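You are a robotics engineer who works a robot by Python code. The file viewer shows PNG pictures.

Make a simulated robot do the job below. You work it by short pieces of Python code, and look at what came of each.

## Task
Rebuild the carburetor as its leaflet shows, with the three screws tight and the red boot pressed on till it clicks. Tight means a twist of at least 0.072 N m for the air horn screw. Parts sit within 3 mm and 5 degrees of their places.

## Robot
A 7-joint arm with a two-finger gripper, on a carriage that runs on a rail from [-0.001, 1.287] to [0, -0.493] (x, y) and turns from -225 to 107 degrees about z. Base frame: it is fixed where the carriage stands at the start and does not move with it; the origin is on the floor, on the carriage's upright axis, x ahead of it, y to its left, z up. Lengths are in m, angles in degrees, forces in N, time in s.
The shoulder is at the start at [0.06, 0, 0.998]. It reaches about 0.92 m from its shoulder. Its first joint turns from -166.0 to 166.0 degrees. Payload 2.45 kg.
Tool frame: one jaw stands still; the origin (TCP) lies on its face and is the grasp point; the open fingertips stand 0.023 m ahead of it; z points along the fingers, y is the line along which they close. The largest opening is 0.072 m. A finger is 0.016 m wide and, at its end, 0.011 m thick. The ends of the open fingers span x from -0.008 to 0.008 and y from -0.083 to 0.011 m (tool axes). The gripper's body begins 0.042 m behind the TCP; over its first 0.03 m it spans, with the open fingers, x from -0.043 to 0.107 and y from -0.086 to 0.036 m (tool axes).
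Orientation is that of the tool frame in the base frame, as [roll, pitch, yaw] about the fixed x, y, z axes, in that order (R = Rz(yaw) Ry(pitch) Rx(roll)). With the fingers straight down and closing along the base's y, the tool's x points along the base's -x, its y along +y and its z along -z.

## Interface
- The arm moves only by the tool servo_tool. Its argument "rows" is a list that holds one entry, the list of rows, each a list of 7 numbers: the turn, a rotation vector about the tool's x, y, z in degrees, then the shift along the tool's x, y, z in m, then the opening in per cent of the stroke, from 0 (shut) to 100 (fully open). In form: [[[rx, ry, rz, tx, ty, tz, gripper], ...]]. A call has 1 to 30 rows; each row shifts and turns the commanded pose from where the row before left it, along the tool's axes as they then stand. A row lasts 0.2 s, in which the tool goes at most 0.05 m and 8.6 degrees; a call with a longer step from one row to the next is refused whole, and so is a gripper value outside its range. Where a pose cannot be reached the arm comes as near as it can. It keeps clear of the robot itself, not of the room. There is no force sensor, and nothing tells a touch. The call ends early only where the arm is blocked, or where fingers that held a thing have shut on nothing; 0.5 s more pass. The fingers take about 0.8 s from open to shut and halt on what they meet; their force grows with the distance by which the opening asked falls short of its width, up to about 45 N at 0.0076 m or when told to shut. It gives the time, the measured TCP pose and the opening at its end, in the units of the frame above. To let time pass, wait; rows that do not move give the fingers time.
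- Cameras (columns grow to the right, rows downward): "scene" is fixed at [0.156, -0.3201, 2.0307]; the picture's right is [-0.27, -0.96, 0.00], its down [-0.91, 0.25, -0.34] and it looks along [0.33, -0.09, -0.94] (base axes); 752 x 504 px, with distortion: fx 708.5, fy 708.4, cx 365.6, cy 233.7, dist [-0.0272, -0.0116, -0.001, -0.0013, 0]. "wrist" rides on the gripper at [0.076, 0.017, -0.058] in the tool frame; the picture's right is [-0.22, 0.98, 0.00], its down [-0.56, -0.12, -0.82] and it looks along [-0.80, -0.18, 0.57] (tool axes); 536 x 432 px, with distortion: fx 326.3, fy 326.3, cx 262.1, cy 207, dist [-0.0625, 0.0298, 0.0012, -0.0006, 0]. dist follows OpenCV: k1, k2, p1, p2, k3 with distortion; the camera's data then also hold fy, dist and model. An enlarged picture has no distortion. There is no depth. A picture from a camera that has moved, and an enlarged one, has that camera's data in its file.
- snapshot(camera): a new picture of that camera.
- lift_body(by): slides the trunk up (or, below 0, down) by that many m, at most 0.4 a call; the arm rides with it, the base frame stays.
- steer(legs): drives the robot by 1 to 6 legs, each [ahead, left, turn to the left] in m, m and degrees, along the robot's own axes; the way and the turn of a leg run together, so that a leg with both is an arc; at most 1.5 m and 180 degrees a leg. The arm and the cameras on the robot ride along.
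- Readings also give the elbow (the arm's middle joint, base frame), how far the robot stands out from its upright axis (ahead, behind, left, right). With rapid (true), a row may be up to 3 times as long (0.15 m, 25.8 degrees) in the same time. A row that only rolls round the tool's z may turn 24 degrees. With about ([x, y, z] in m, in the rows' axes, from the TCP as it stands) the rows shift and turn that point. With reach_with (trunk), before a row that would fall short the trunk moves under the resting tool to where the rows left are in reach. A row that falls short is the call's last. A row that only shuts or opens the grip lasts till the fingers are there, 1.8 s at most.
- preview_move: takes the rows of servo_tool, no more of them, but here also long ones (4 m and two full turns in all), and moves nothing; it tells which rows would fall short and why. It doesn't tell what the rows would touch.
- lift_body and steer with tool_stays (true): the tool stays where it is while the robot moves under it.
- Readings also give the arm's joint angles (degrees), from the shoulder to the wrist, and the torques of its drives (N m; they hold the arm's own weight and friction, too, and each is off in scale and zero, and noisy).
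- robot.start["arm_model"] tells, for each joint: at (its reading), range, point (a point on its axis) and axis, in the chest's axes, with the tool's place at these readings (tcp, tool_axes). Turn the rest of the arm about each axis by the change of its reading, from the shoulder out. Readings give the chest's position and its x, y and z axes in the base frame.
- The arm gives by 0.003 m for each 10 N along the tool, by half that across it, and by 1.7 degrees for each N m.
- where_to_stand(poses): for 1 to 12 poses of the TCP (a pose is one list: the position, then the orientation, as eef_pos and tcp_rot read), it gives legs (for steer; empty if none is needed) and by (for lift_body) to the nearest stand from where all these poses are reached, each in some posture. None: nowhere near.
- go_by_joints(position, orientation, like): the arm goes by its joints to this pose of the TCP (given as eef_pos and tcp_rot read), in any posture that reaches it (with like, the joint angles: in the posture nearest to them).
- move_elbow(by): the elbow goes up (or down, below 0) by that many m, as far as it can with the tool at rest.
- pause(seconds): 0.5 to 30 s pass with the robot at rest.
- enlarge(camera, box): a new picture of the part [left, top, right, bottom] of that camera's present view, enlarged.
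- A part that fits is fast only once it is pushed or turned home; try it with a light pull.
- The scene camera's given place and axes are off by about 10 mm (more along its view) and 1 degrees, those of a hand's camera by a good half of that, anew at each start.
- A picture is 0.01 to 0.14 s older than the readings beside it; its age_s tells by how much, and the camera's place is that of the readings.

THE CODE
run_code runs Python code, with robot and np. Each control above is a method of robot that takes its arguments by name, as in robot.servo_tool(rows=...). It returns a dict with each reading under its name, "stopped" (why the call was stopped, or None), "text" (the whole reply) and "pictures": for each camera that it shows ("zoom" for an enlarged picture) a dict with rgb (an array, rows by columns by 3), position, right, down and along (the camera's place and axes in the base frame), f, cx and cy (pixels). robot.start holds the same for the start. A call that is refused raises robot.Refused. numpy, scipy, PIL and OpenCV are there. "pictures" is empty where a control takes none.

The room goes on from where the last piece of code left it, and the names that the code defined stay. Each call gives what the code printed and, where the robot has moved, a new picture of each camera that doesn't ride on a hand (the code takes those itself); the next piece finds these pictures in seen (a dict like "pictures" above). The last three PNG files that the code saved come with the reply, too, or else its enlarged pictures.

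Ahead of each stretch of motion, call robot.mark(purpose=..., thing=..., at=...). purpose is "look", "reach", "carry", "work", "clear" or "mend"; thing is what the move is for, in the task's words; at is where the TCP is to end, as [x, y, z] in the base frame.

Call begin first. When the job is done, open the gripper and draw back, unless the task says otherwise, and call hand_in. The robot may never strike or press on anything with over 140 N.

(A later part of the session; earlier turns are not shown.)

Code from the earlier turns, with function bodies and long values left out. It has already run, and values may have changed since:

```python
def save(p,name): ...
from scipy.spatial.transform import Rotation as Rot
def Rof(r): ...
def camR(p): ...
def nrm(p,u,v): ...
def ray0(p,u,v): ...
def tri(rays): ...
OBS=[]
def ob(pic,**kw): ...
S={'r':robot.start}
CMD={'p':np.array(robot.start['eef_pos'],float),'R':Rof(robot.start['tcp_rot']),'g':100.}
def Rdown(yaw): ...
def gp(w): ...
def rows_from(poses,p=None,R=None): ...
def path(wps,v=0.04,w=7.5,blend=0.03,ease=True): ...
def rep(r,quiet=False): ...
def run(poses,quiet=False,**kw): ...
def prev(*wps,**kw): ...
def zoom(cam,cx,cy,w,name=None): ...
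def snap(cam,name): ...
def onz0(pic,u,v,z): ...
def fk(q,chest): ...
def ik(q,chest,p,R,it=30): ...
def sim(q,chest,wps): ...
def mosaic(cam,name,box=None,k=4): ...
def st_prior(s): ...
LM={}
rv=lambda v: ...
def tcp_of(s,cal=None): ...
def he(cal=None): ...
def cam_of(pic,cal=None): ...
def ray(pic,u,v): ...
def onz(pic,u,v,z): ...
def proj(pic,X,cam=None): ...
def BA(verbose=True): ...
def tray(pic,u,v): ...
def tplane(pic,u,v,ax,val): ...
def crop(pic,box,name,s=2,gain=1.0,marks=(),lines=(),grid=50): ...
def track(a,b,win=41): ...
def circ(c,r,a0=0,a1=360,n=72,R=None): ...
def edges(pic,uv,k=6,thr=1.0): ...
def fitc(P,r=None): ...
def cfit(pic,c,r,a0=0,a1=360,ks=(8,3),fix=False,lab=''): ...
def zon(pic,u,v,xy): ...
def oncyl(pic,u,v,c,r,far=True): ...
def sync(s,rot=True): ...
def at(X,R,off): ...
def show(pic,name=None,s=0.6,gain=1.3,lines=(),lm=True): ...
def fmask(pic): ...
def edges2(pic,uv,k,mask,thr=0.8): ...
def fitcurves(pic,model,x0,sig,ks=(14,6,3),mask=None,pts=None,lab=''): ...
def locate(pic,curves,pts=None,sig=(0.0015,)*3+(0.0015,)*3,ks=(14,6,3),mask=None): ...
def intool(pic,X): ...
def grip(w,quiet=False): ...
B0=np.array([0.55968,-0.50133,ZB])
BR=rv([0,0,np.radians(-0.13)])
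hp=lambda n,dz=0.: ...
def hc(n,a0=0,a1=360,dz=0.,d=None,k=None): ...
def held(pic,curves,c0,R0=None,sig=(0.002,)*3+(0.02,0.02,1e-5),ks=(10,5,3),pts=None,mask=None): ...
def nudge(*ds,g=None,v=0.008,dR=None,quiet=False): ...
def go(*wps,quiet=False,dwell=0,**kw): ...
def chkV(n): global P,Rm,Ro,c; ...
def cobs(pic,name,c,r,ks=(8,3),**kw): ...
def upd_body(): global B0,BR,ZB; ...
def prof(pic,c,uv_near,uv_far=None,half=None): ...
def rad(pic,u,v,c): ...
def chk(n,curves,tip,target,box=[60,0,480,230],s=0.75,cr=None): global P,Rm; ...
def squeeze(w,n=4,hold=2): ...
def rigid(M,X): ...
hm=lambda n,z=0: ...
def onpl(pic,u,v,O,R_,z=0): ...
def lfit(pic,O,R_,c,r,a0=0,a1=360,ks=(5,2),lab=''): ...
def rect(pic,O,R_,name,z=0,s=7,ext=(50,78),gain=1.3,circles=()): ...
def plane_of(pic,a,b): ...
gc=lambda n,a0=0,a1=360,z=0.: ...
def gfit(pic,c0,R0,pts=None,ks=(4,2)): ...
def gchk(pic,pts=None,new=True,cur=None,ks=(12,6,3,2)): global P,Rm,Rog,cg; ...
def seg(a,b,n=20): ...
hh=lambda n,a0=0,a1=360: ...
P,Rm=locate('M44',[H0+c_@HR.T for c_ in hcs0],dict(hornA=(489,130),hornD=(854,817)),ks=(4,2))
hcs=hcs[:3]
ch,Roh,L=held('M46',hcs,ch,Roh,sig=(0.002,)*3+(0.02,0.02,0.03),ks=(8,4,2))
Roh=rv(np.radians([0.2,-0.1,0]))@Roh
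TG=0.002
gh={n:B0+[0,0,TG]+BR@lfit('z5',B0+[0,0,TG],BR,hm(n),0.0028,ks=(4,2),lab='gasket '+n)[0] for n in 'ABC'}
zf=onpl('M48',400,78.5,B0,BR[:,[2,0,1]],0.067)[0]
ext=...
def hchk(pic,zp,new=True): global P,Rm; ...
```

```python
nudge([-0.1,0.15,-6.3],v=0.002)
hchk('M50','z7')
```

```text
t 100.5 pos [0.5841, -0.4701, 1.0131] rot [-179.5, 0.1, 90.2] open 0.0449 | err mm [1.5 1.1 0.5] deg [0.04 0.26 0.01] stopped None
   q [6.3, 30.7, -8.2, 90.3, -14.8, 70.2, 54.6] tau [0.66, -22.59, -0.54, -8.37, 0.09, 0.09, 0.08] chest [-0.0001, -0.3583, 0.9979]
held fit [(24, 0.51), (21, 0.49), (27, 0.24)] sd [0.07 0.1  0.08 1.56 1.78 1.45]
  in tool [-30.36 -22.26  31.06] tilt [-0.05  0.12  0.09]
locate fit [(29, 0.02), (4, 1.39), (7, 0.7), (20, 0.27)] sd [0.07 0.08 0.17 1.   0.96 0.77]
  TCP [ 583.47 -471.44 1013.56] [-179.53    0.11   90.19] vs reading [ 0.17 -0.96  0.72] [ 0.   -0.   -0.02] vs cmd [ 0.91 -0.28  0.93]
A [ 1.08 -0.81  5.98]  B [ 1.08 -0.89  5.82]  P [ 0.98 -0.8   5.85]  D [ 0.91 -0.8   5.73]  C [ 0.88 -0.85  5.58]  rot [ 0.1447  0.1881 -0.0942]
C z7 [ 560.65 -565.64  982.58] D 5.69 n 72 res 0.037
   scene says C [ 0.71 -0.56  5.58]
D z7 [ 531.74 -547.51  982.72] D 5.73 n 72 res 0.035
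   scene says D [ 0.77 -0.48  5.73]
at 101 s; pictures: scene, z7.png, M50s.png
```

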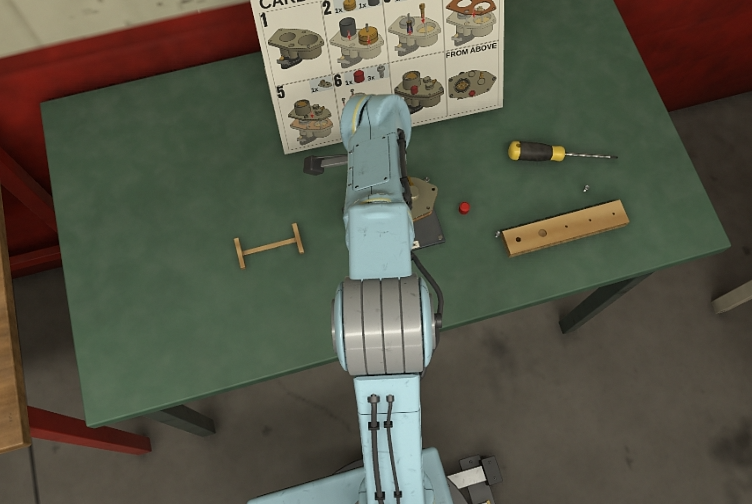

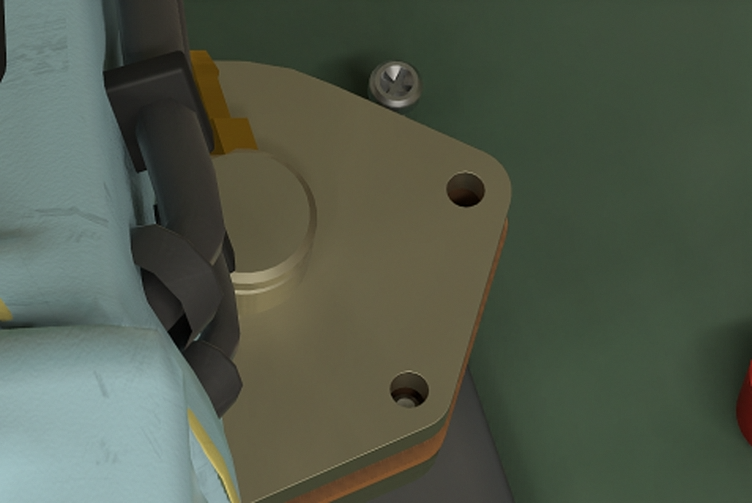

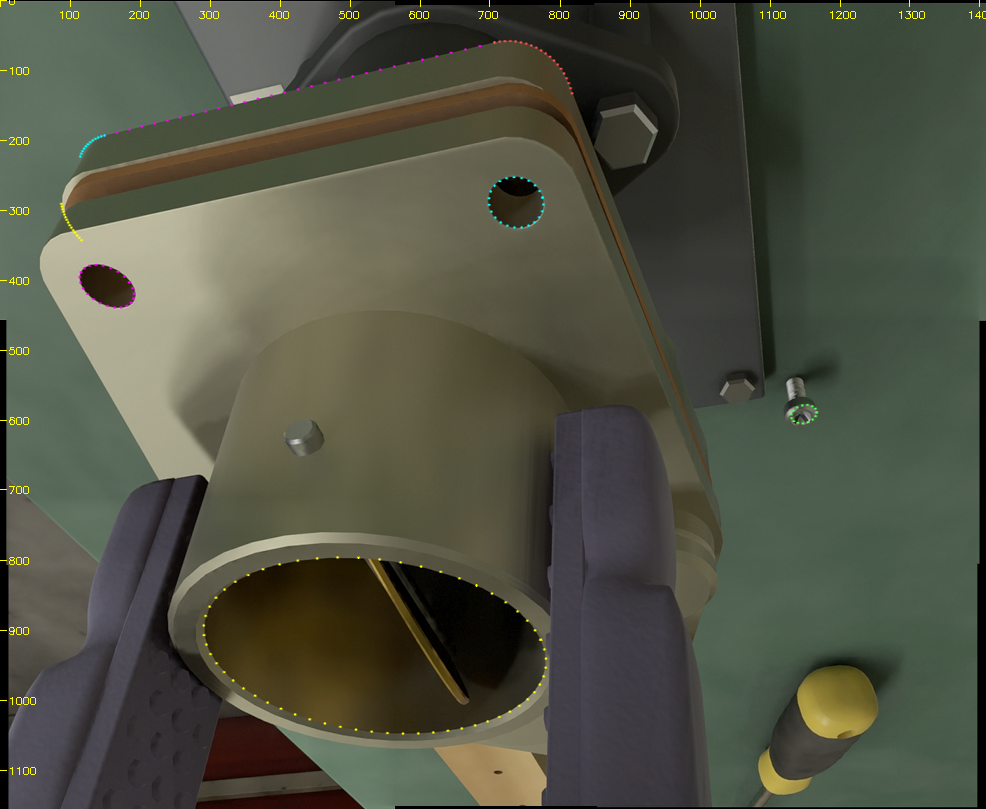

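```python
nudge([-0.8,0.45,-1.0],[0,0,-2.2],v=0.001)
hchk('M51','z7')
```

```text
t 101.8 pos [0.5821, -0.4695, 1.0085] rot [-179.6, 0.1, 90.2] open 0.0449 | err mm [ 0.3  1.2 -0.9] deg [0.04 0.16 0.01] stopped None
   q [6.3, 30.7, -8.1, 90.9, -14.5, 69.4, 54.8] tau [0.68, -20.99, -0.73, -7.3, 0.21, -0.17, 0.04] chest [-0.0002, -0.3582, 0.998]
held fit [(23, 0.42), (21, 0.5), (27, 0.23)] sd [0.07 0.1  0.08 1.55 1.78 1.46]
  in tool [-30.35 -22.25  31.06] tilt [-0.05  0.13  0.08]
locate fit [(1, 0.22), (7, 0.48), (3, 0.41), (8, 0.82)] sd [0.1  0.09 0.22 1.   0.99 0.97]
  TCP [ 582.21 -470.94 1009.6 ] [-179.54    0.09   90.22] vs reading [-0.21 -0.41  0.87] [ 0.    0.01 -0.  ] vs cmd [ 0.45 -0.22  0.17]
A [-0.18 -0.3   2.03]  B [-0.18 -0.35  1.89]  P [-0.23 -0.3   1.86]  D [-0.28 -0.3   1.71]  C [-0.3  -0.33  1.57]  rot [ 0.1779  0.1676 -0.0545]
C z7 [ 559.75 -565.51  978.57] D 5.71 n 72 res 0.001
   scene says C [-0.2  -0.43  1.57]
D z7 [ 530.8  -547.38  978.71] D 5.73 n 71 res 0.037
   scene says D [-0.18 -0.35  1.71]
at 102 s; pictures: scene, z7.png, M51s.png
```

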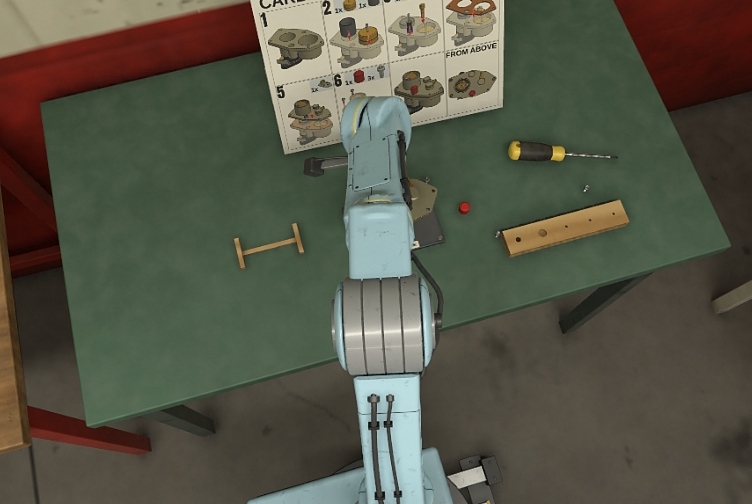

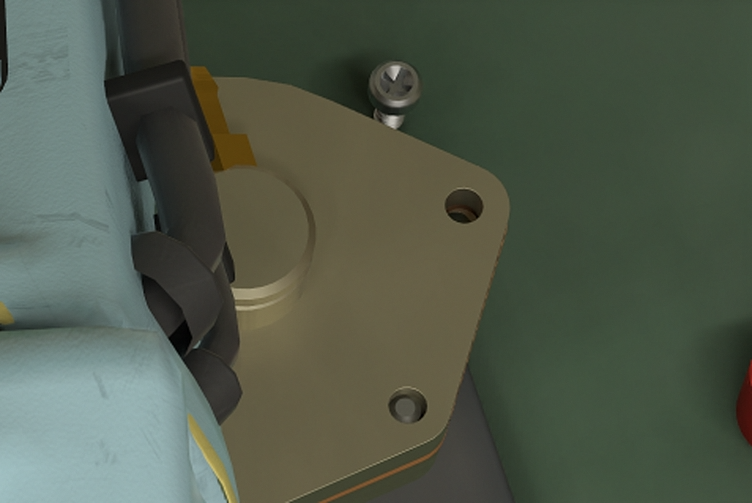

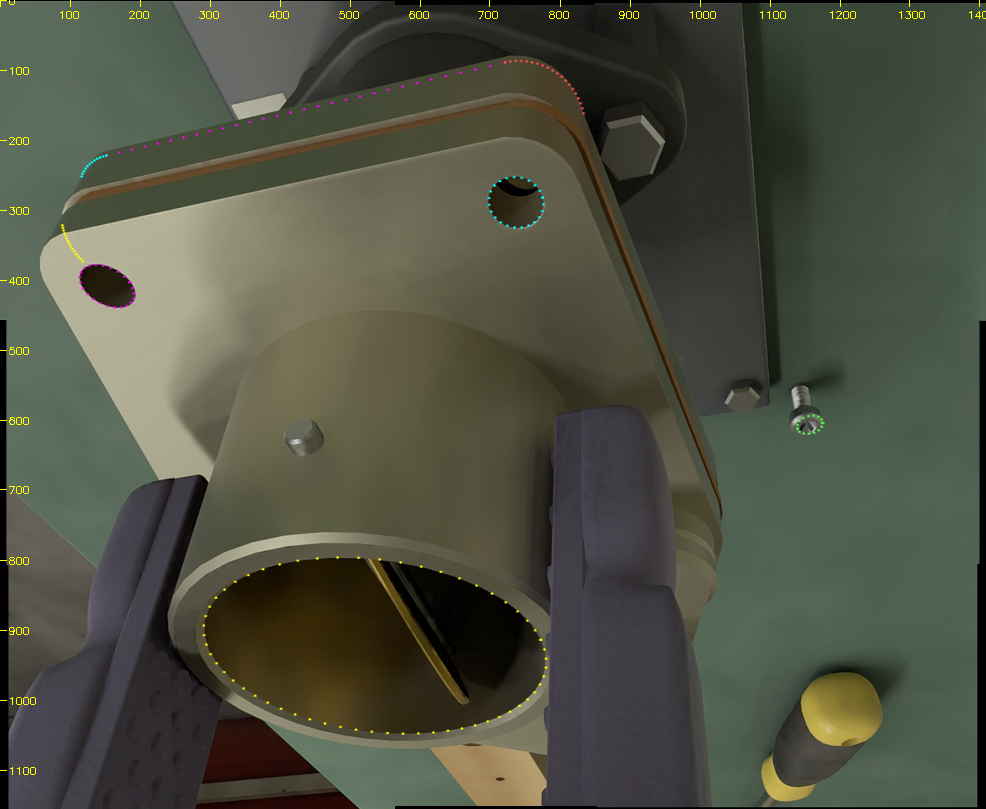

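```python
nudge([0,0.1,-0.9],v=0.001)
robot.mark(purpose='clear',thing='air horn',at=(CMD['p']+[0,0,0.045]).tolist())
squeeze(0.055,n=3)
sh=CMD['R']@[0,0.0025,0]
go((CMD['p']+sh+[0,0,0.001],None,None),v=0.002)
go((CMD['p']+[0,0,0.045],None,None),v=0.02)
mosaic('wrist','M52',[60,0,400,280]);show('M52',s=0.6,lm=False)
bt=LM['boottop'].copy();R=Rdown(180);gB=at(bt,R,[0,-0.0105,0.010])
robot.mark(purpose='reach',thing='red boot',at=gB.tolist())
go(([0.56,-0.63,1.06],Rdown(170),gp(0.03)),(gB+[0,-0.003,0.11],R,None),(gB+[0,0,0.024],R,None),blend=0.04,w=8.3,dwell=1)
mosaic('wrist','M53');show('M53');zoom('scene',392,200,100,'z8');
```

```text
t 102.2 pos [0.582, -0.4695, 1.0084] rot [-179.7, 0.1, 90.2] open 0.0449 | err mm [ 0.2  1.1 -0.1] deg [0.04 0.06 0.01] stopped None
   q [6.3, 30.6, -8.2, 91.1, -14.4, 69.2, 54.9] tau [0.62, -21.62, -0.8, -5.88, 0.11, 0.45, -0.01] chest [-0.0001, -0.3583, 0.998]
t 103.2 pos [0.5819, -0.4698, 1.0089] rot [179.9, 0.1, 90.2] open 0.0553 | err mm [0.1 0.8 0.4] deg [ 0.04 -0.34  0.01] stopped None
   q [6.3, 30.5, -8.1, 91.4, -14.1, 68.6, 55.0] tau [1.06, -21.96, -0.73, -6.81, 0.21, 0.35, 0.07] chest [-0.0, -0.3583, 0.9979]
t 104.0 pos [0.5834, -0.4714, 1.0103] rot [-180.0, 0.0, 90.2] open 0.0553 | err mm [-0.9 -0.8  0.8] deg [ 0.14 -0.24  0.01] stopped None
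   q [6.4, 30.7, -8.1, 90.8, -14.2, 69.1, 54.8] tau [0.61, -21.57, -1.28, -7.55, 0.26, 0.0, 0.0] chest [-0.0003, -0.3582, 0.998]
t 105.1 pos [0.5846, -0.4706, 1.0539] rot [179.9, 0.0, 90.2] open 0.0553 | err mm [ 0.3  0.  -0.6] deg [ 0.14 -0.34  0.01] stopped None
   q [6.1, 28.4, -8.6, 86.5, -17.4, 77.3, 52.3] tau [0.7, -20.14, -0.8, -7.0, 0.18, 0.0, -0.01] chest [-0.0003, -0.3582, 0.9979]
t 108.5 pos [0.556, -0.6221, 0.9132] rot [179.9, -0.1, 179.9] open 0.0301 | err mm [ 0.5  0.9 -0.9] deg [ 0.1  0.1 -0.1] stopped None
   q [33.2, 40.9, 8.4, 90.7, -22.4, 57.3, -37.6] tau [1.27, -24.81, 0.84, -7.39, 0.19, -0.21, 0.06] chest [-0.0002, -0.3583, 0.998]
at 109 s; pictures: scene, M52s.png, M53s.png, z8.png
```

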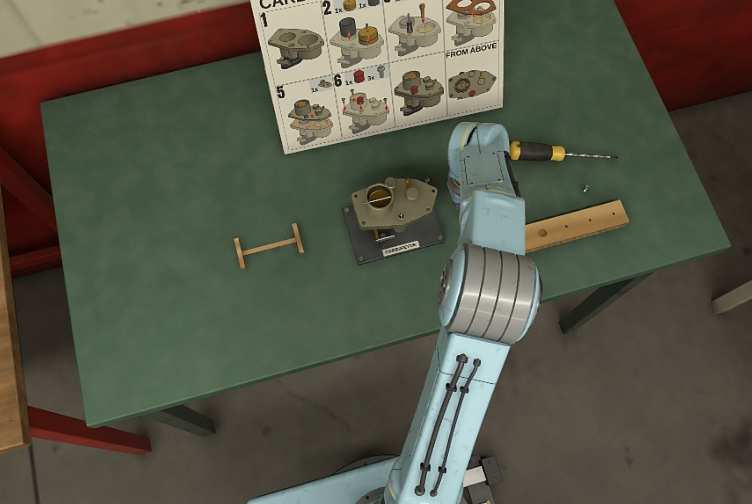

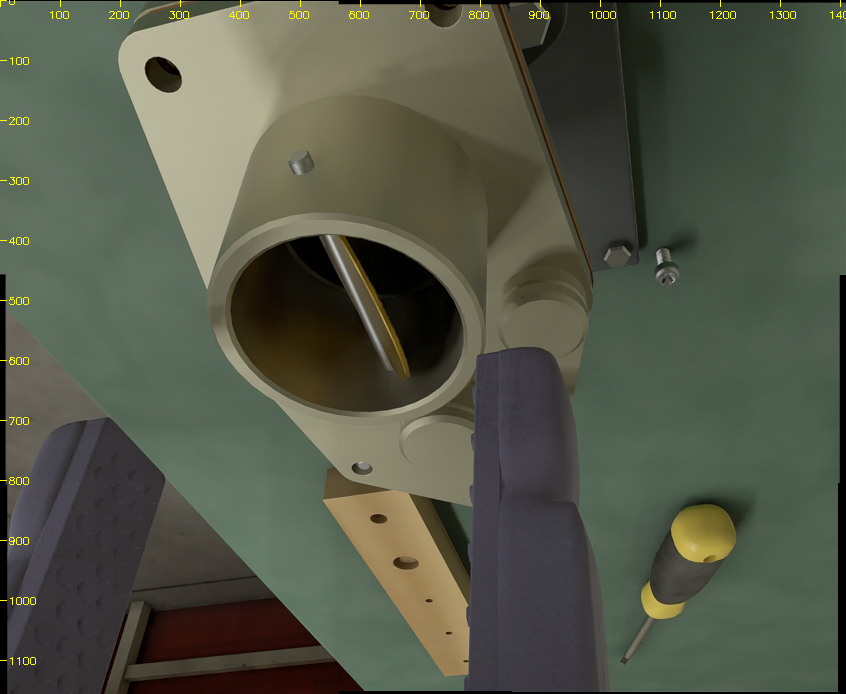

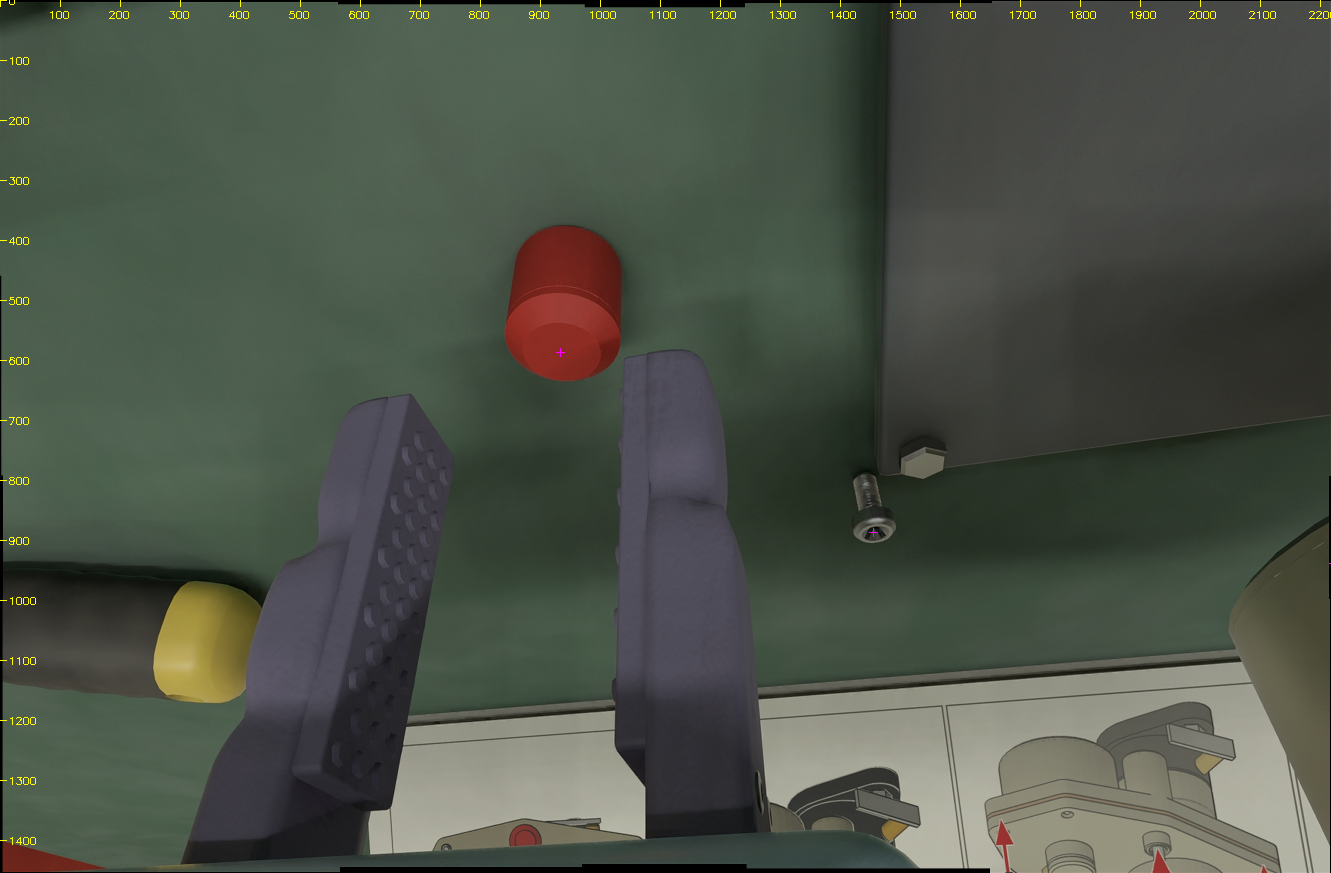

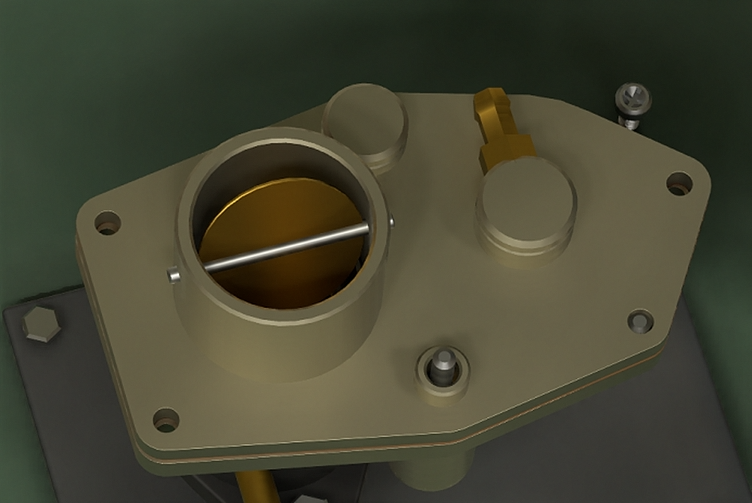

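```python
HT=0.007
for n in 'ABCD': lfit('z8',B0+[0,0,HT],BR,hm(n),0.00283,ks=(4,2),lab='horn '+n)
for h in(5,6,7): lfit('z8',B0+[0,0,HT],BR,hm('P',h),0.0036,70,250,ks=(4,2),lab='boss')
cobs('M53','boottop',bt,0.006,ks=(5,2));cobs('s1','boottop',bt,0.006,ks=(4,2));ob('M53',screw1=(1456,888))
OBS[:]=[o for o in OBS if not(o[1]=='boottop' and o[0] in('M2','M3','M1','w2'))]
cobs('M23','boottop',bt,0.006,ks=(5,2))
for n in 'ABC': ob('M23',**{'body'+n:tuple(proj('M23',hp(n)))})
B0old=B0.copy();BA(False);upd_body();print(B0-B0old)
bt=LM['boottop'].copy();print(bt,intool('M53',bt))
print(rad('M53',841,553,bt),rad('M53',1034,560,bt))
rb=(rad('M53',841,553,bt)+rad('M53',1034,560,bt))/2000
zs=oncyl('M53',932,488,bt,rb,False)[2]-bt[2];zbb=oncyl('M53',943,376,bt,rb,False)[2]-bt[2];print(zs,zbb)
```

```text
horn A z8 [-23.53  59.81   0.  ] D 5.69 n 72 res 0.007
horn B z8 [24.49 59.63  0.  ] D 5.69 n 72 res 0.011
horn C z8 [ -0.09 -64.28   0.  ] D 5.69 n 72 res 0.009
horn D z8 [-29.05 -46.16   0.  ] D 5.72 n 71 res 0.008
boss z8 [-29.98  -0.56   5.  ] D 8.35 n 72 res 0.013
boss z8 [-30.33  -0.38   6.  ] D 8.36 n 71 res 0.006
boss z8 [-30.72  -0.21   7.  ] D 8.32 n 70 res 0.006
boottop M53 [ 555.72 -633.36  880.12] D 12.09 n 67 res 0.022
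boottop s1 [ 555.25 -633.6   880.12] D 11.97 n 69 res 0.007
boottop M23 [ 555.33 -634.33  880.12] D 12.09 n 63 res 0.010
rms px 0.36 he [ 4.52  3.9   0.4  -0.15  0.03  0.15] +- [0.29 0.2  0.2  0.06 0.07 0.07]
scene [-6.88 -2.49  5.49 -0.69 -0.15 -0.2 ] +- [1.86 1.64 1.16 0.08 0.1  0.06]
  outlier ('w3', 'dowel', 108.5, 364) [0.2 2.3]
  outlier ('M1', 'dowel', 630, 954) [0.1 2.4]
[ 0.56   -0.501   0.9709] -0.0744914545882802 scale 0.9997561869258316
[-0.      0.0001 -0.0001]
[ 0.5548 -0.6332  0.8809] [ 0.0015 -0.0106  0.0322]
8.89695922751806 8.99545845588952
-0.003023824026910704 -0.019374908510796818
at 109 s; pictures: none, as the robot has not moved
```

```python
sync('M53',rot=False)
nudge(R@[1.5,-0.5,6],R@[0,0,18.0],v=0.008,g=gp(0.026))
squeeze(0.009)
tcs=[circ([0,0,0],0.006,n=40),circ([0,0,zs],rb,90,260,n=30),circ([0,0,zbb],rb,100,240,n=30)]
mosaic('wrist','M54',[180,40,330,230])
c,Ro,L=held('M54',tcs,[0,-0.0081,0.0082],sig=(0.001,0.001,0.0006,0.01,0.003,1e-5),ks=(20,10,5,2));show('M54',s=1.0,lm=False,lines=L)
```

```text
sync M53 true-cmd mm [ 0.95  0.31 -0.96] deg [ 0.17  0.13 -0.09]
t 110.0 pos [0.5547, -0.6234, 0.8918] rot [180.0, -0.1, 179.9] open 0.0263 | err mm [-0.2 -0.2  2.6] deg [ 0.   0.1 -0.1] stopped None
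   q [34.2, 42.8, 9.6, 92.0, -23.1, 53.8, -35.2] tau [0.42, -25.02, 1.28, -7.1, 0.24, -0.14, 0.02] chest [-0.0002, -0.3582, 0.9984]
t 111.3 pos [0.5547, -0.6236, 0.8918] rot [180.0, 0.0, 179.9] open 0.0167 | err mm [-0.2 -0.4  2.6] deg [-0.  -0.  -0.1] stopped None
   q [34.2, 42.8, 9.6, 92.0, -23.1, 53.8, -35.2] tau [0.35, -24.35, 1.01, -6.65, 0.2, -0.21, -0.03] chest [-0.0002, -0.3583, 0.9984]
held fit [(22, 0.2), (11, 0.28), (24, 0.15)] sd [0.16 0.09 0.16 4.85 2.35 0.01]
  in tool [-0.7  -8.18  9.22] tilt [-0.5  -0.08  0.  ]
at 111 s; pictures: scene, M54s.png
```

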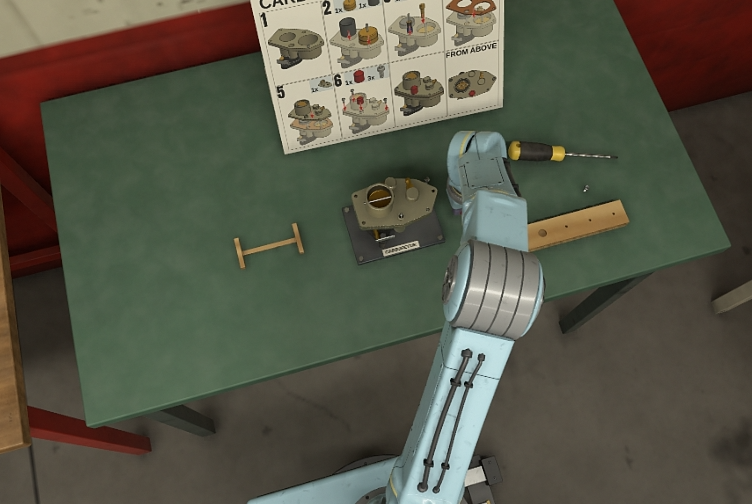

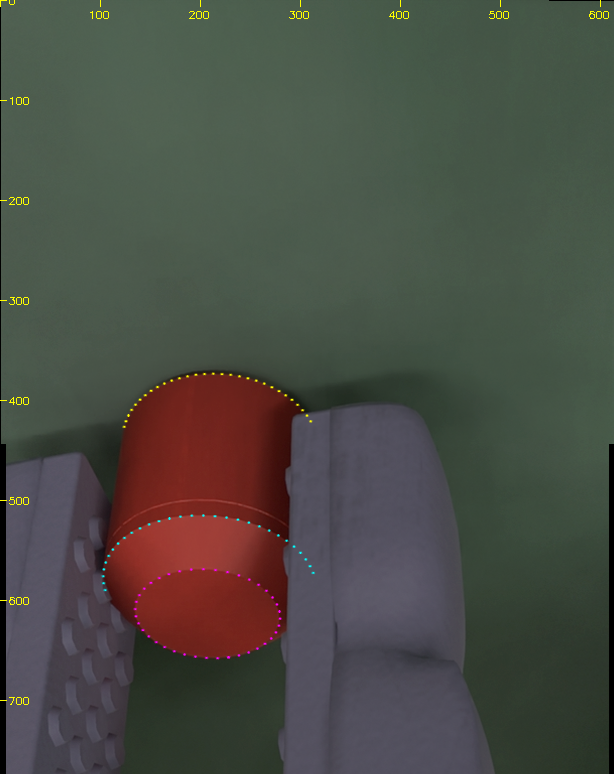

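```python
tipB=c+Ro@[0,0,-0.020]
Hp0=B0+BR@[0.0002,-0.00028,HT];HpR=BR@rv([0,0,np.radians(-0.25)])
hw=lambda X: Hp0+np.array(X)@HpR.T
R=Rdown(200);tB=at(hw(hm('P')),R,tipB)
robot.mark(purpose='carry',thing='red boot',at=tB.tolist())
go(([0.55,-0.63,1.05],Rdown(184),None),([tB[0],tB[1],1.058],R,None),(tB+[0,0,0.0195],R,None),blend=0.03,v=0.035,dwell=1)
mosaic('wrist','M55',[60,0,500,260])
hcw=[hw(hh(n)) for n in 'AD']+[hw(circ(hm('V',33.2),0.01928,n=60))]
P,Rm=locate('M55',hcw[:2],ks=(25,12,5,2))
show('M55',s=0.7,lines=[proj('M55',c_) for c_ in hcw+[hw(circ(hm('P',8),0.00415)),hw(circ(hm('P',0),0.0062))]],lm=False)
```

```text
t 114.2 pos [0.5264, -0.4927, 1.0276] rot [-179.8, 0.0, -160.2] open 0.0167 | err mm [0.6 1.1 1. ] deg [-0.19 -0.07 -0.2 ] stopped None
   q [27.8, 23.5, 16.0, 100.9, -25.9, 66.3, -46.9] tau [0.45, -18.46, 0.72, -7.28, 0.14, -0.27, 0.06] chest [-0.0002, -0.3582, 0.9984]
locate fit [(24, 0.24), (24, 0.24)] sd [0.1  0.1  0.08 1.19 1.49 1.05]
  TCP [ 525.81 -493.11 1026.67] [-179.82   -0.02 -160.12] vs reading [-0.29 -0.24 -1.25] [-0.01  0.    0.02] vs cmd [0.01 0.69 0.03]
at 114 s; pictures: scene, M55s.png
```

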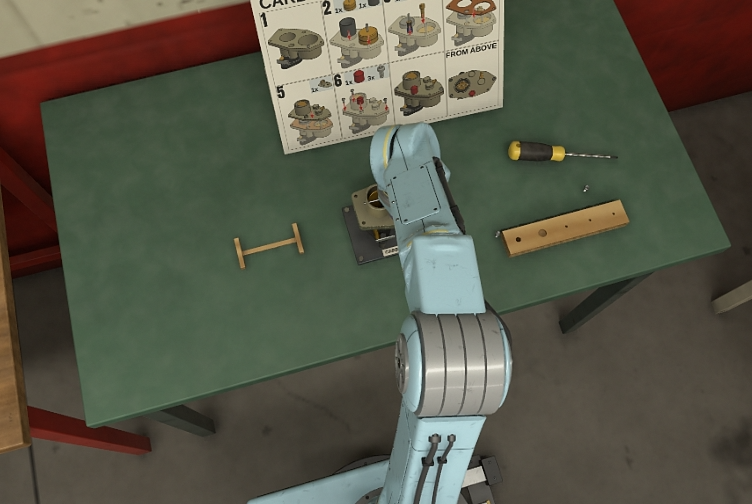

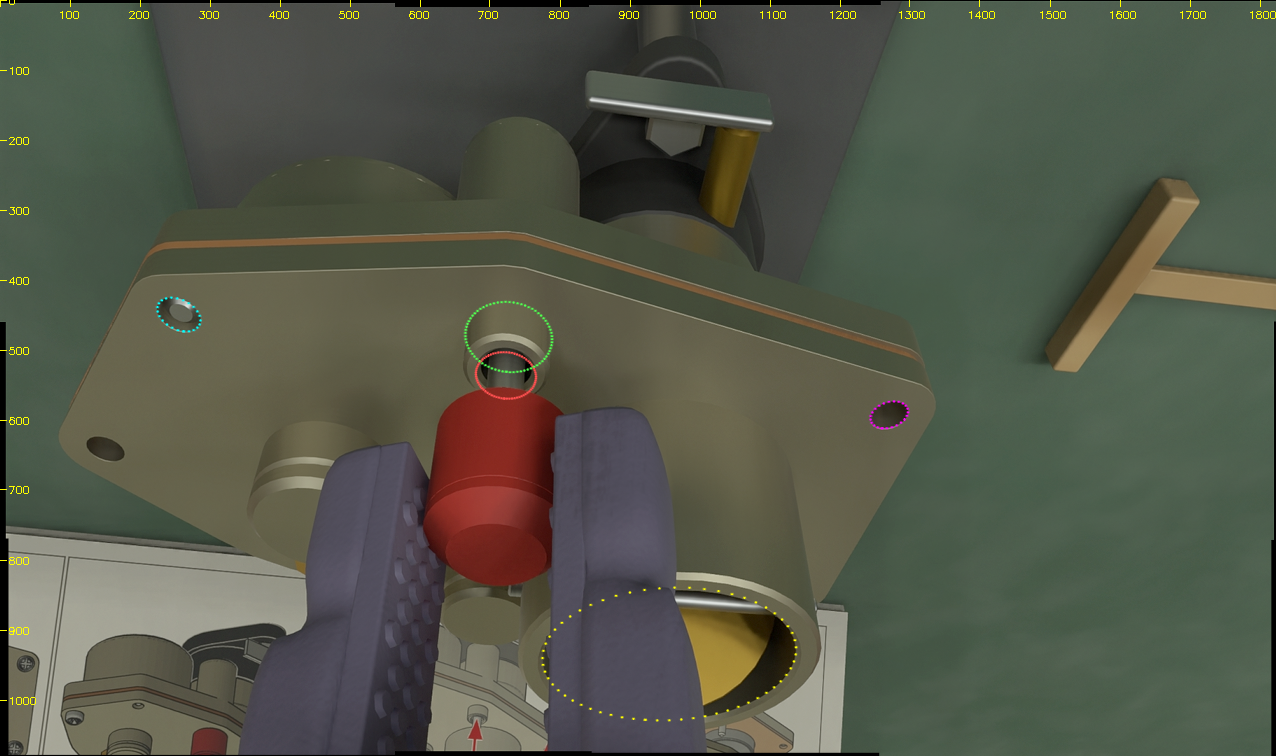

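```python
hcw=[hw(hh(n)) for n in 'ADC']
def bchk(pic,new=True):
    global P,Rm,c,Ro
    if new: mosaic('wrist',pic,[60,40,400,230])
    P,Rm=locate(pic,hcw,ks=(25,12,5,2))
    c1,R1,L=held(pic,tcs,c,Ro,sig=(0.0004,0.0004,0.002,0.003,0.01,1e-5),ks=(12,5,2))
    e=(P+Rm@(c1+R1@[0,0,-0.020])-hw(hm('P')))*1000;print('boot bottom - seat',np.round(e,2),'axis',Rm@R1@[0,0,1])
    show(pic,s=0.8,lines=[proj(pic,c_) for c_ in hcw]+L,lm=False);return e
e=bchk('M55',False)
nudge([-e[0]-0.2,-e[1]*0.8,-4],[0,0,8.5-e[2]+4],v=0.003)
e=bchk('M56')
```

```text
locate fit [(24, 0.23), (24, 0.25), (24, 0.22)] sd [0.09 0.1  0.07 1.02 1.35 0.92]
  TCP [ 525.82 -493.11 1026.66] [-179.82   -0.02 -160.12] vs reading [-0.28 -0.24 -1.25] [-0.01  0.    0.02] vs cmd [0.01 0.69 0.03]
held fit [(22, 0.27), (11, 0.24), (24, 0.23)] sd [0.17 0.08 0.16 2.66 3.49 0.01]
  in tool [-0.88 -8.24  9.41] tilt [-0.02 -0.06  0.  ]
boot bottom - seat [ 0.22  0.61 19.37] axis [ 0.0001 -0.0063  1.    ]
t 115.4 pos [0.5257, -0.4948, 1.018] rot [-179.8, 0.0, -160.2] open 0.0167 | err mm [ 0.3 -0.5  2.2] deg [-0.19 -0.07 -0.2 ] stopped None
   q [27.9, 24.2, 15.8, 101.8, -25.6, 64.6, -46.4] tau [1.35, -18.87, 1.38, -7.09, 0.21, -0.24, 0.06] chest [-0.0002, -0.3583, 0.9984]
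locate fit [(24, 0.12), (24, 0.26), (24, 0.25)] sd [0.08 0.09 0.06 0.96 1.33 0.94]
  TCP [ 525.12 -495.14 1016.69] [-179.84   -0.01 -160.09] vs reading [-0.48 -0.56 -0.93] [ 0.04  0.01 -0.04] vs cmd [-0.27 -0.84  0.92]
held fit [(22, 0.24), (11, 0.26), (24, 0.24)] sd [0.17 0.08 0.16 2.65 3.5  0.01]
  in tool [-0.84 -8.23  9.37] tilt [-0.02 -0.1   0.  ]
boot bottom - seat [-0.49 -1.4   9.43] axis [-0.0006 -0.0068  1.    ]
at 115 s; pictures: scene, M55s.png, M56s.png
```

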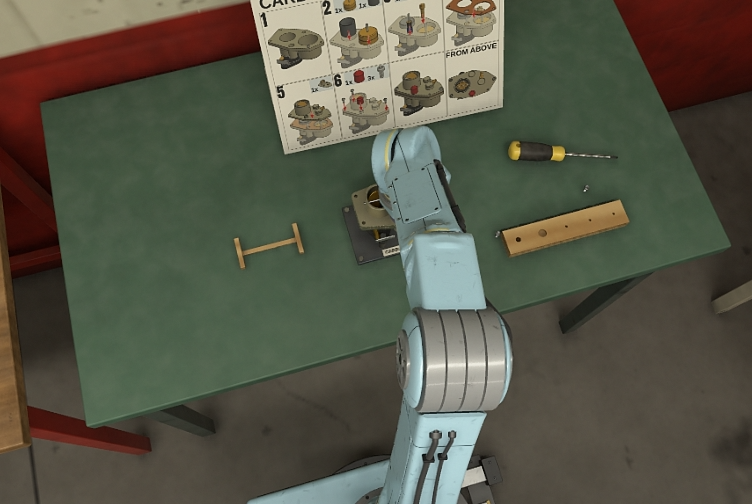

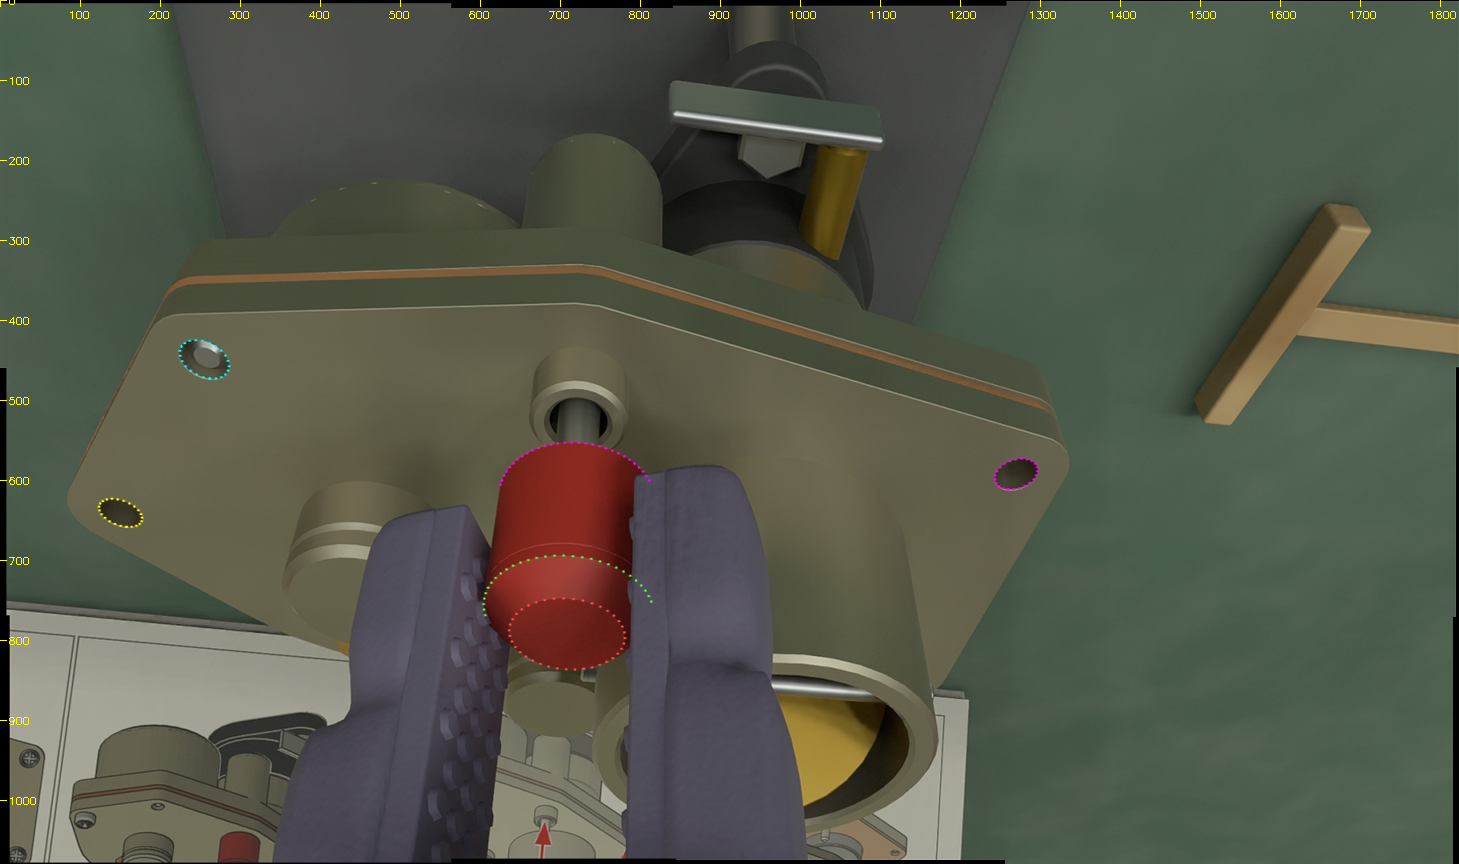

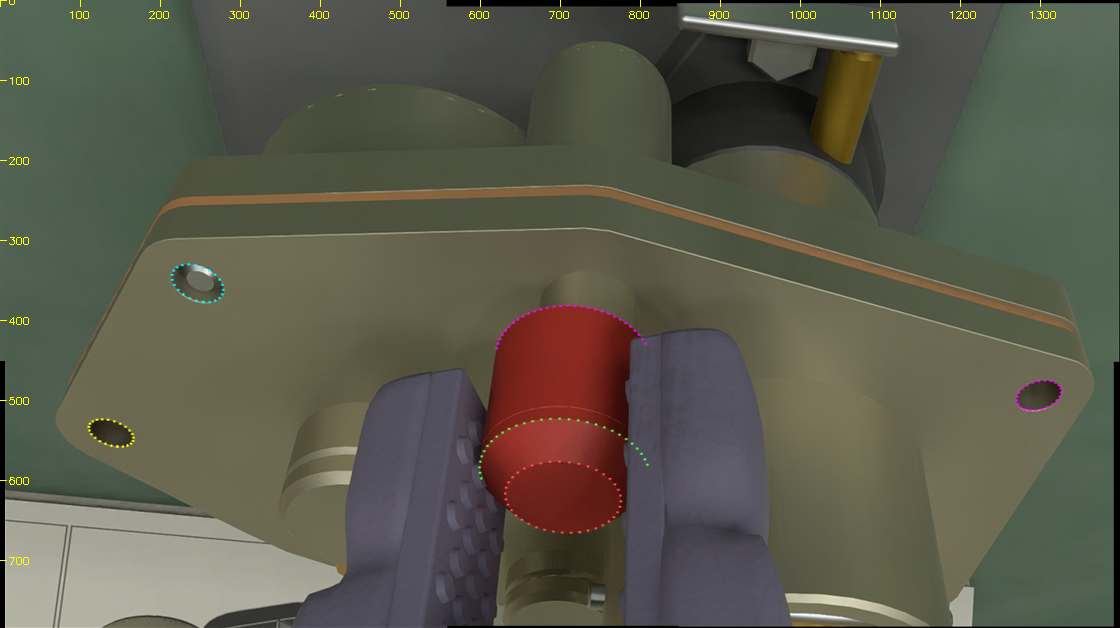

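```python
nudge([0.3,1.3,-1.2],[0,0,-2.8],v=0.001)
e=bchk('M57')
```

```text
t 116.9 pos [0.5251, -0.4915, 1.0143] rot [-179.8, 0.0, -160.2] open 0.0167 | err mm [-0.6  1.5  2.5] deg [-0.19 -0.07 -0.2 ] stopped None
   q [27.6, 24.5, 15.8, 102.2, -25.4, 63.7, -45.8] tau [0.78, -19.09, 1.14, -7.11, 0.17, -0.29, 0.07] chest [-0.0002, -0.3582, 0.9984]
locate fit [(24, 0.22), (24, 0.26), (24, 0.23)] sd [0.07 0.08 0.06 0.94 1.32 0.95]
  TCP [ 525.45 -493.25 1012.2 ] [-179.84   -0.03 -160.12] vs reading [ 0.46 -1.04 -1.11] [ 0.02  0.02 -0.01] vs cmd [-0.23 -0.26  0.43]
held fit [(22, 0.25), (11, 0.24), (24, 0.12)] sd [0.17 0.08 0.16 2.65 3.44 0.01]
  in tool [-0.87 -8.23  9.4 ] tilt [-0.02 -0.04  0.  ]
boot bottom - seat [-0.16  0.49  4.91] axis [ 0.0007 -0.0064  1.    ]
at 117 s; pictures: scene, M57s.png
```

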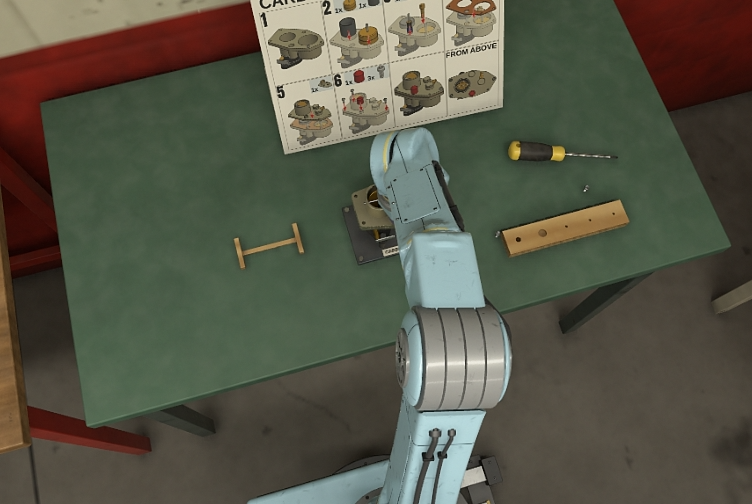

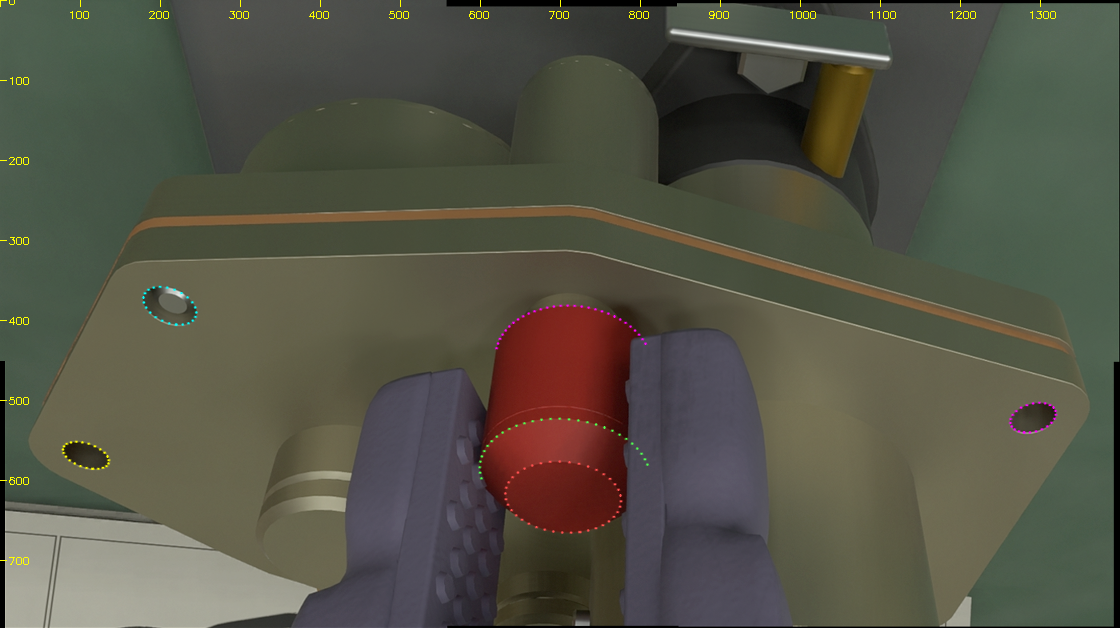

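```python
tau0=np.array([1.0,-18.9,1.2,-7.05,0.19,-0.25,0.06])
def fz(r=None,t0=None):
    r=r or S['r'];t0=tau0 if t0 is None else t0
    p0,_,pts,axs=fk(r['joint angles'],np.array(r['chest position']));J=np.cross(axs,p0-pts)[:,2]
    w=1/np.array([.4,.5,.3,.3,.08,.08,.05])**2;d=np.array(r['joint torques'])-t0
    return (J*w*d).sum()/(J*w*J).sum()*-1
robot.mark(purpose='work',thing='red boot',at=tB.tolist())
nudge([0,-0.3,-9],v=0.002)
print('Fz',fz());e=bchk('M58')
```

```text
t 118.4 pos [0.525, -0.4918, 1.0088] rot [-179.6, 0.1, -160.2] open 0.0167 | err mm [-0.7  1.5  6. ] deg [-0.34 -0.23 -0.2 ] stopped None
   q [27.5, 24.8, 15.6, 102.6, -25.4, 62.6, -45.1] tau [0.66, -13.46, 0.5, -4.39, 0.23, -0.38, 0.07] chest [-0.0007, -0.3581, 0.9985]
Fz 10.518574803442794
locate fit [(24, 0.23), (24, 0.37), (24, 0.22)] sd [0.07 0.08 0.06 0.92 1.32 0.98]
  TCP [ 525.42 -493.56 1007.58] [-179.54    0.05 -160.17] vs reading [-0.28 -1.12 -0.6 ] [0.04 0.04 0.01] vs cmd [-0.26 -0.27  4.81]
held fit [(22, 0.25), (11, 0.25), (24, 0.03)] sd [0.17 0.08 0.16 2.63 3.43 0.01]
  in tool [-0.88 -8.25  9.39] tilt [0.01 0.03 0.  ]
boot bottom - seat [-0.11  0.01  0.34] axis [-0.0014 -0.001   1.    ]
at 118 s; pictures: scene, M58s.png
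```

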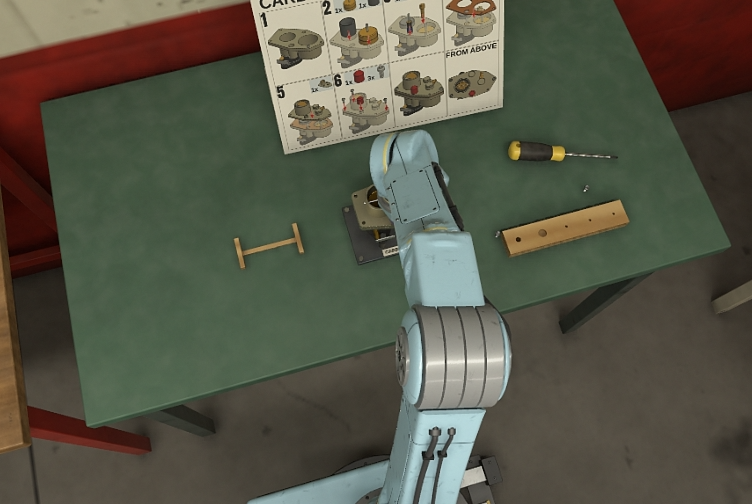

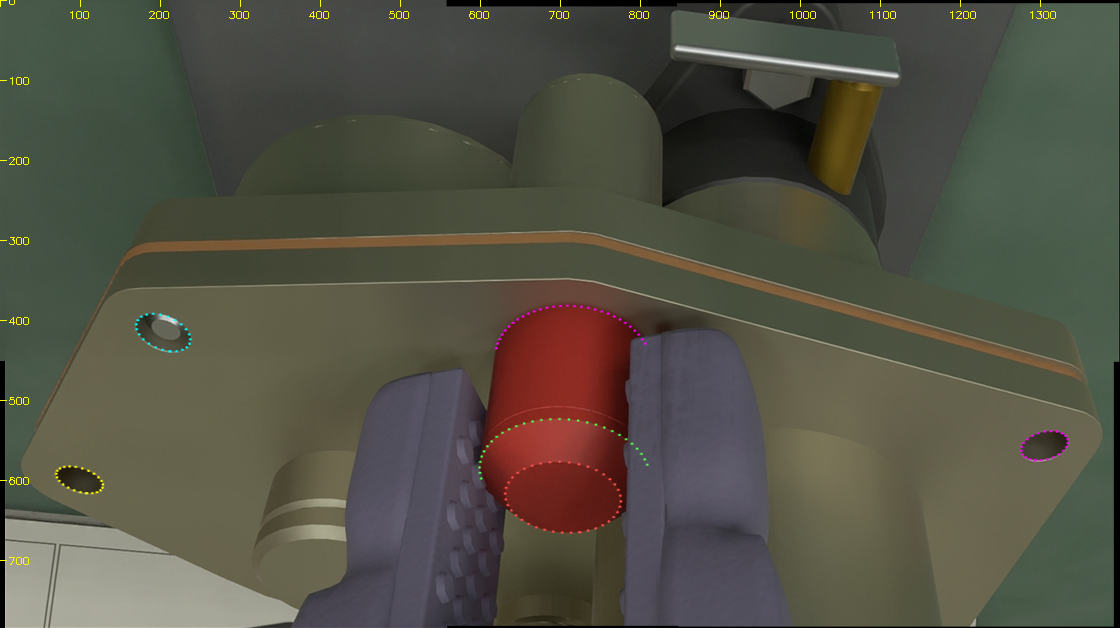

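```python
nudge([0,0,-5.5],v=0.003)
print('Fz',fz());e=bchk('M59')
```

```text
t 119.3 pos [0.525, -0.4918, 1.0087] rot [-179.5, 0.2, -160.2] open 0.0167 | err mm [-0.7  1.5 11.4] deg [-0.4  -0.36 -0.2 ] stopped None
   q [27.4, 24.8, 15.6, 102.6, -25.4, 62.4, -45.0] tau [1.2, -7.99, 0.07, -1.66, 0.21, -0.5, 0.14] chest [-0.0007, -0.3575, 0.9968]
Fz 21.07363288763186
locate fit [(24, 0.04), (24, 0.29), (24, 0.26)] sd [0.07 0.08 0.06 0.92 1.32 0.98]
  TCP [ 525.38 -493.53 1007.56] [-179.47    0.12 -160.18] vs reading [-0.28 -1.1  -0.53] [0.04 0.05 0.02] vs cmd [-0.31 -0.24 10.3 ]
held fit [(21, 0.25), (11, 0.22), (24, 0.03)] sd [0.16 0.08 0.16 2.66 3.47 0.01]
  in tool [-0.89 -8.24  9.41] tilt [0.03 0.06 0.  ]
boot bottom - seat [-0.12  0.02  0.32] axis [-0.0027  0.0001  1.    ]
at 119 s; pictures: scene, M59s.png
```

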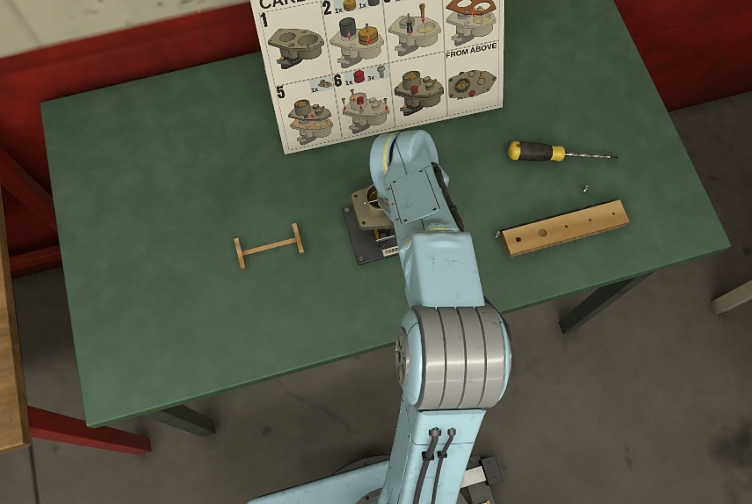

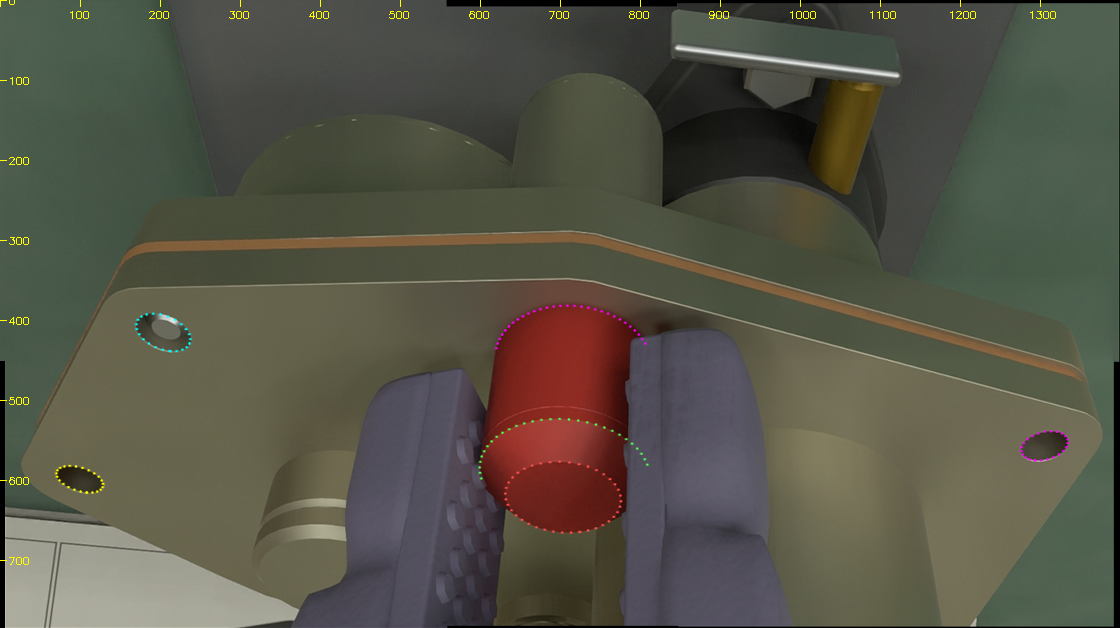

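```python
nudge([0,0,11.6],v=0.003)
print('Fz',fz());e=bchk('M60')
```

```text
t 120.7 pos [0.5254, -0.4916, 1.0092] rot [-179.8, -0.2, -160.1] open 0.0167 | err mm [-0.3  1.7  0.3] deg [-0.26  0.12 -0.1 ] stopped None
   q [27.4, 24.8, 15.6, 102.4, -25.4, 63.1, -45.4] tau [-0.19, -19.39, 2.2, -8.5, 0.35, -0.01, -0.01] chest [-0.0003, -0.359, 0.9985]
Fz -3.273869374850677
locate fit [(24, 0.22), (24, 0.24), (24, 0.3)] sd [0.07 0.08 0.06 0.93 1.34 0.97]
  TCP [ 525.53 -493.63 1007.7 ] [-179.69   -0.15 -160.1 ] vs reading [-0.05 -1.59 -1.71] [-0.05 -0.06 -0.02] vs cmd [-0.16 -0.33 -1.17]
held fit [(21, 0.25), (11, 0.23), (24, 0.03)] sd [0.16 0.08 0.16 2.67 3.45 0.01]
  in tool [-0.85 -8.24  9.38] tilt [0.03 0.06 0.  ]
boot bottom - seat [-0.16 -0.03  0.45] axis [ 0.0032 -0.0018  1.    ]
at 121 s; pictures: scene, M60s.png
```

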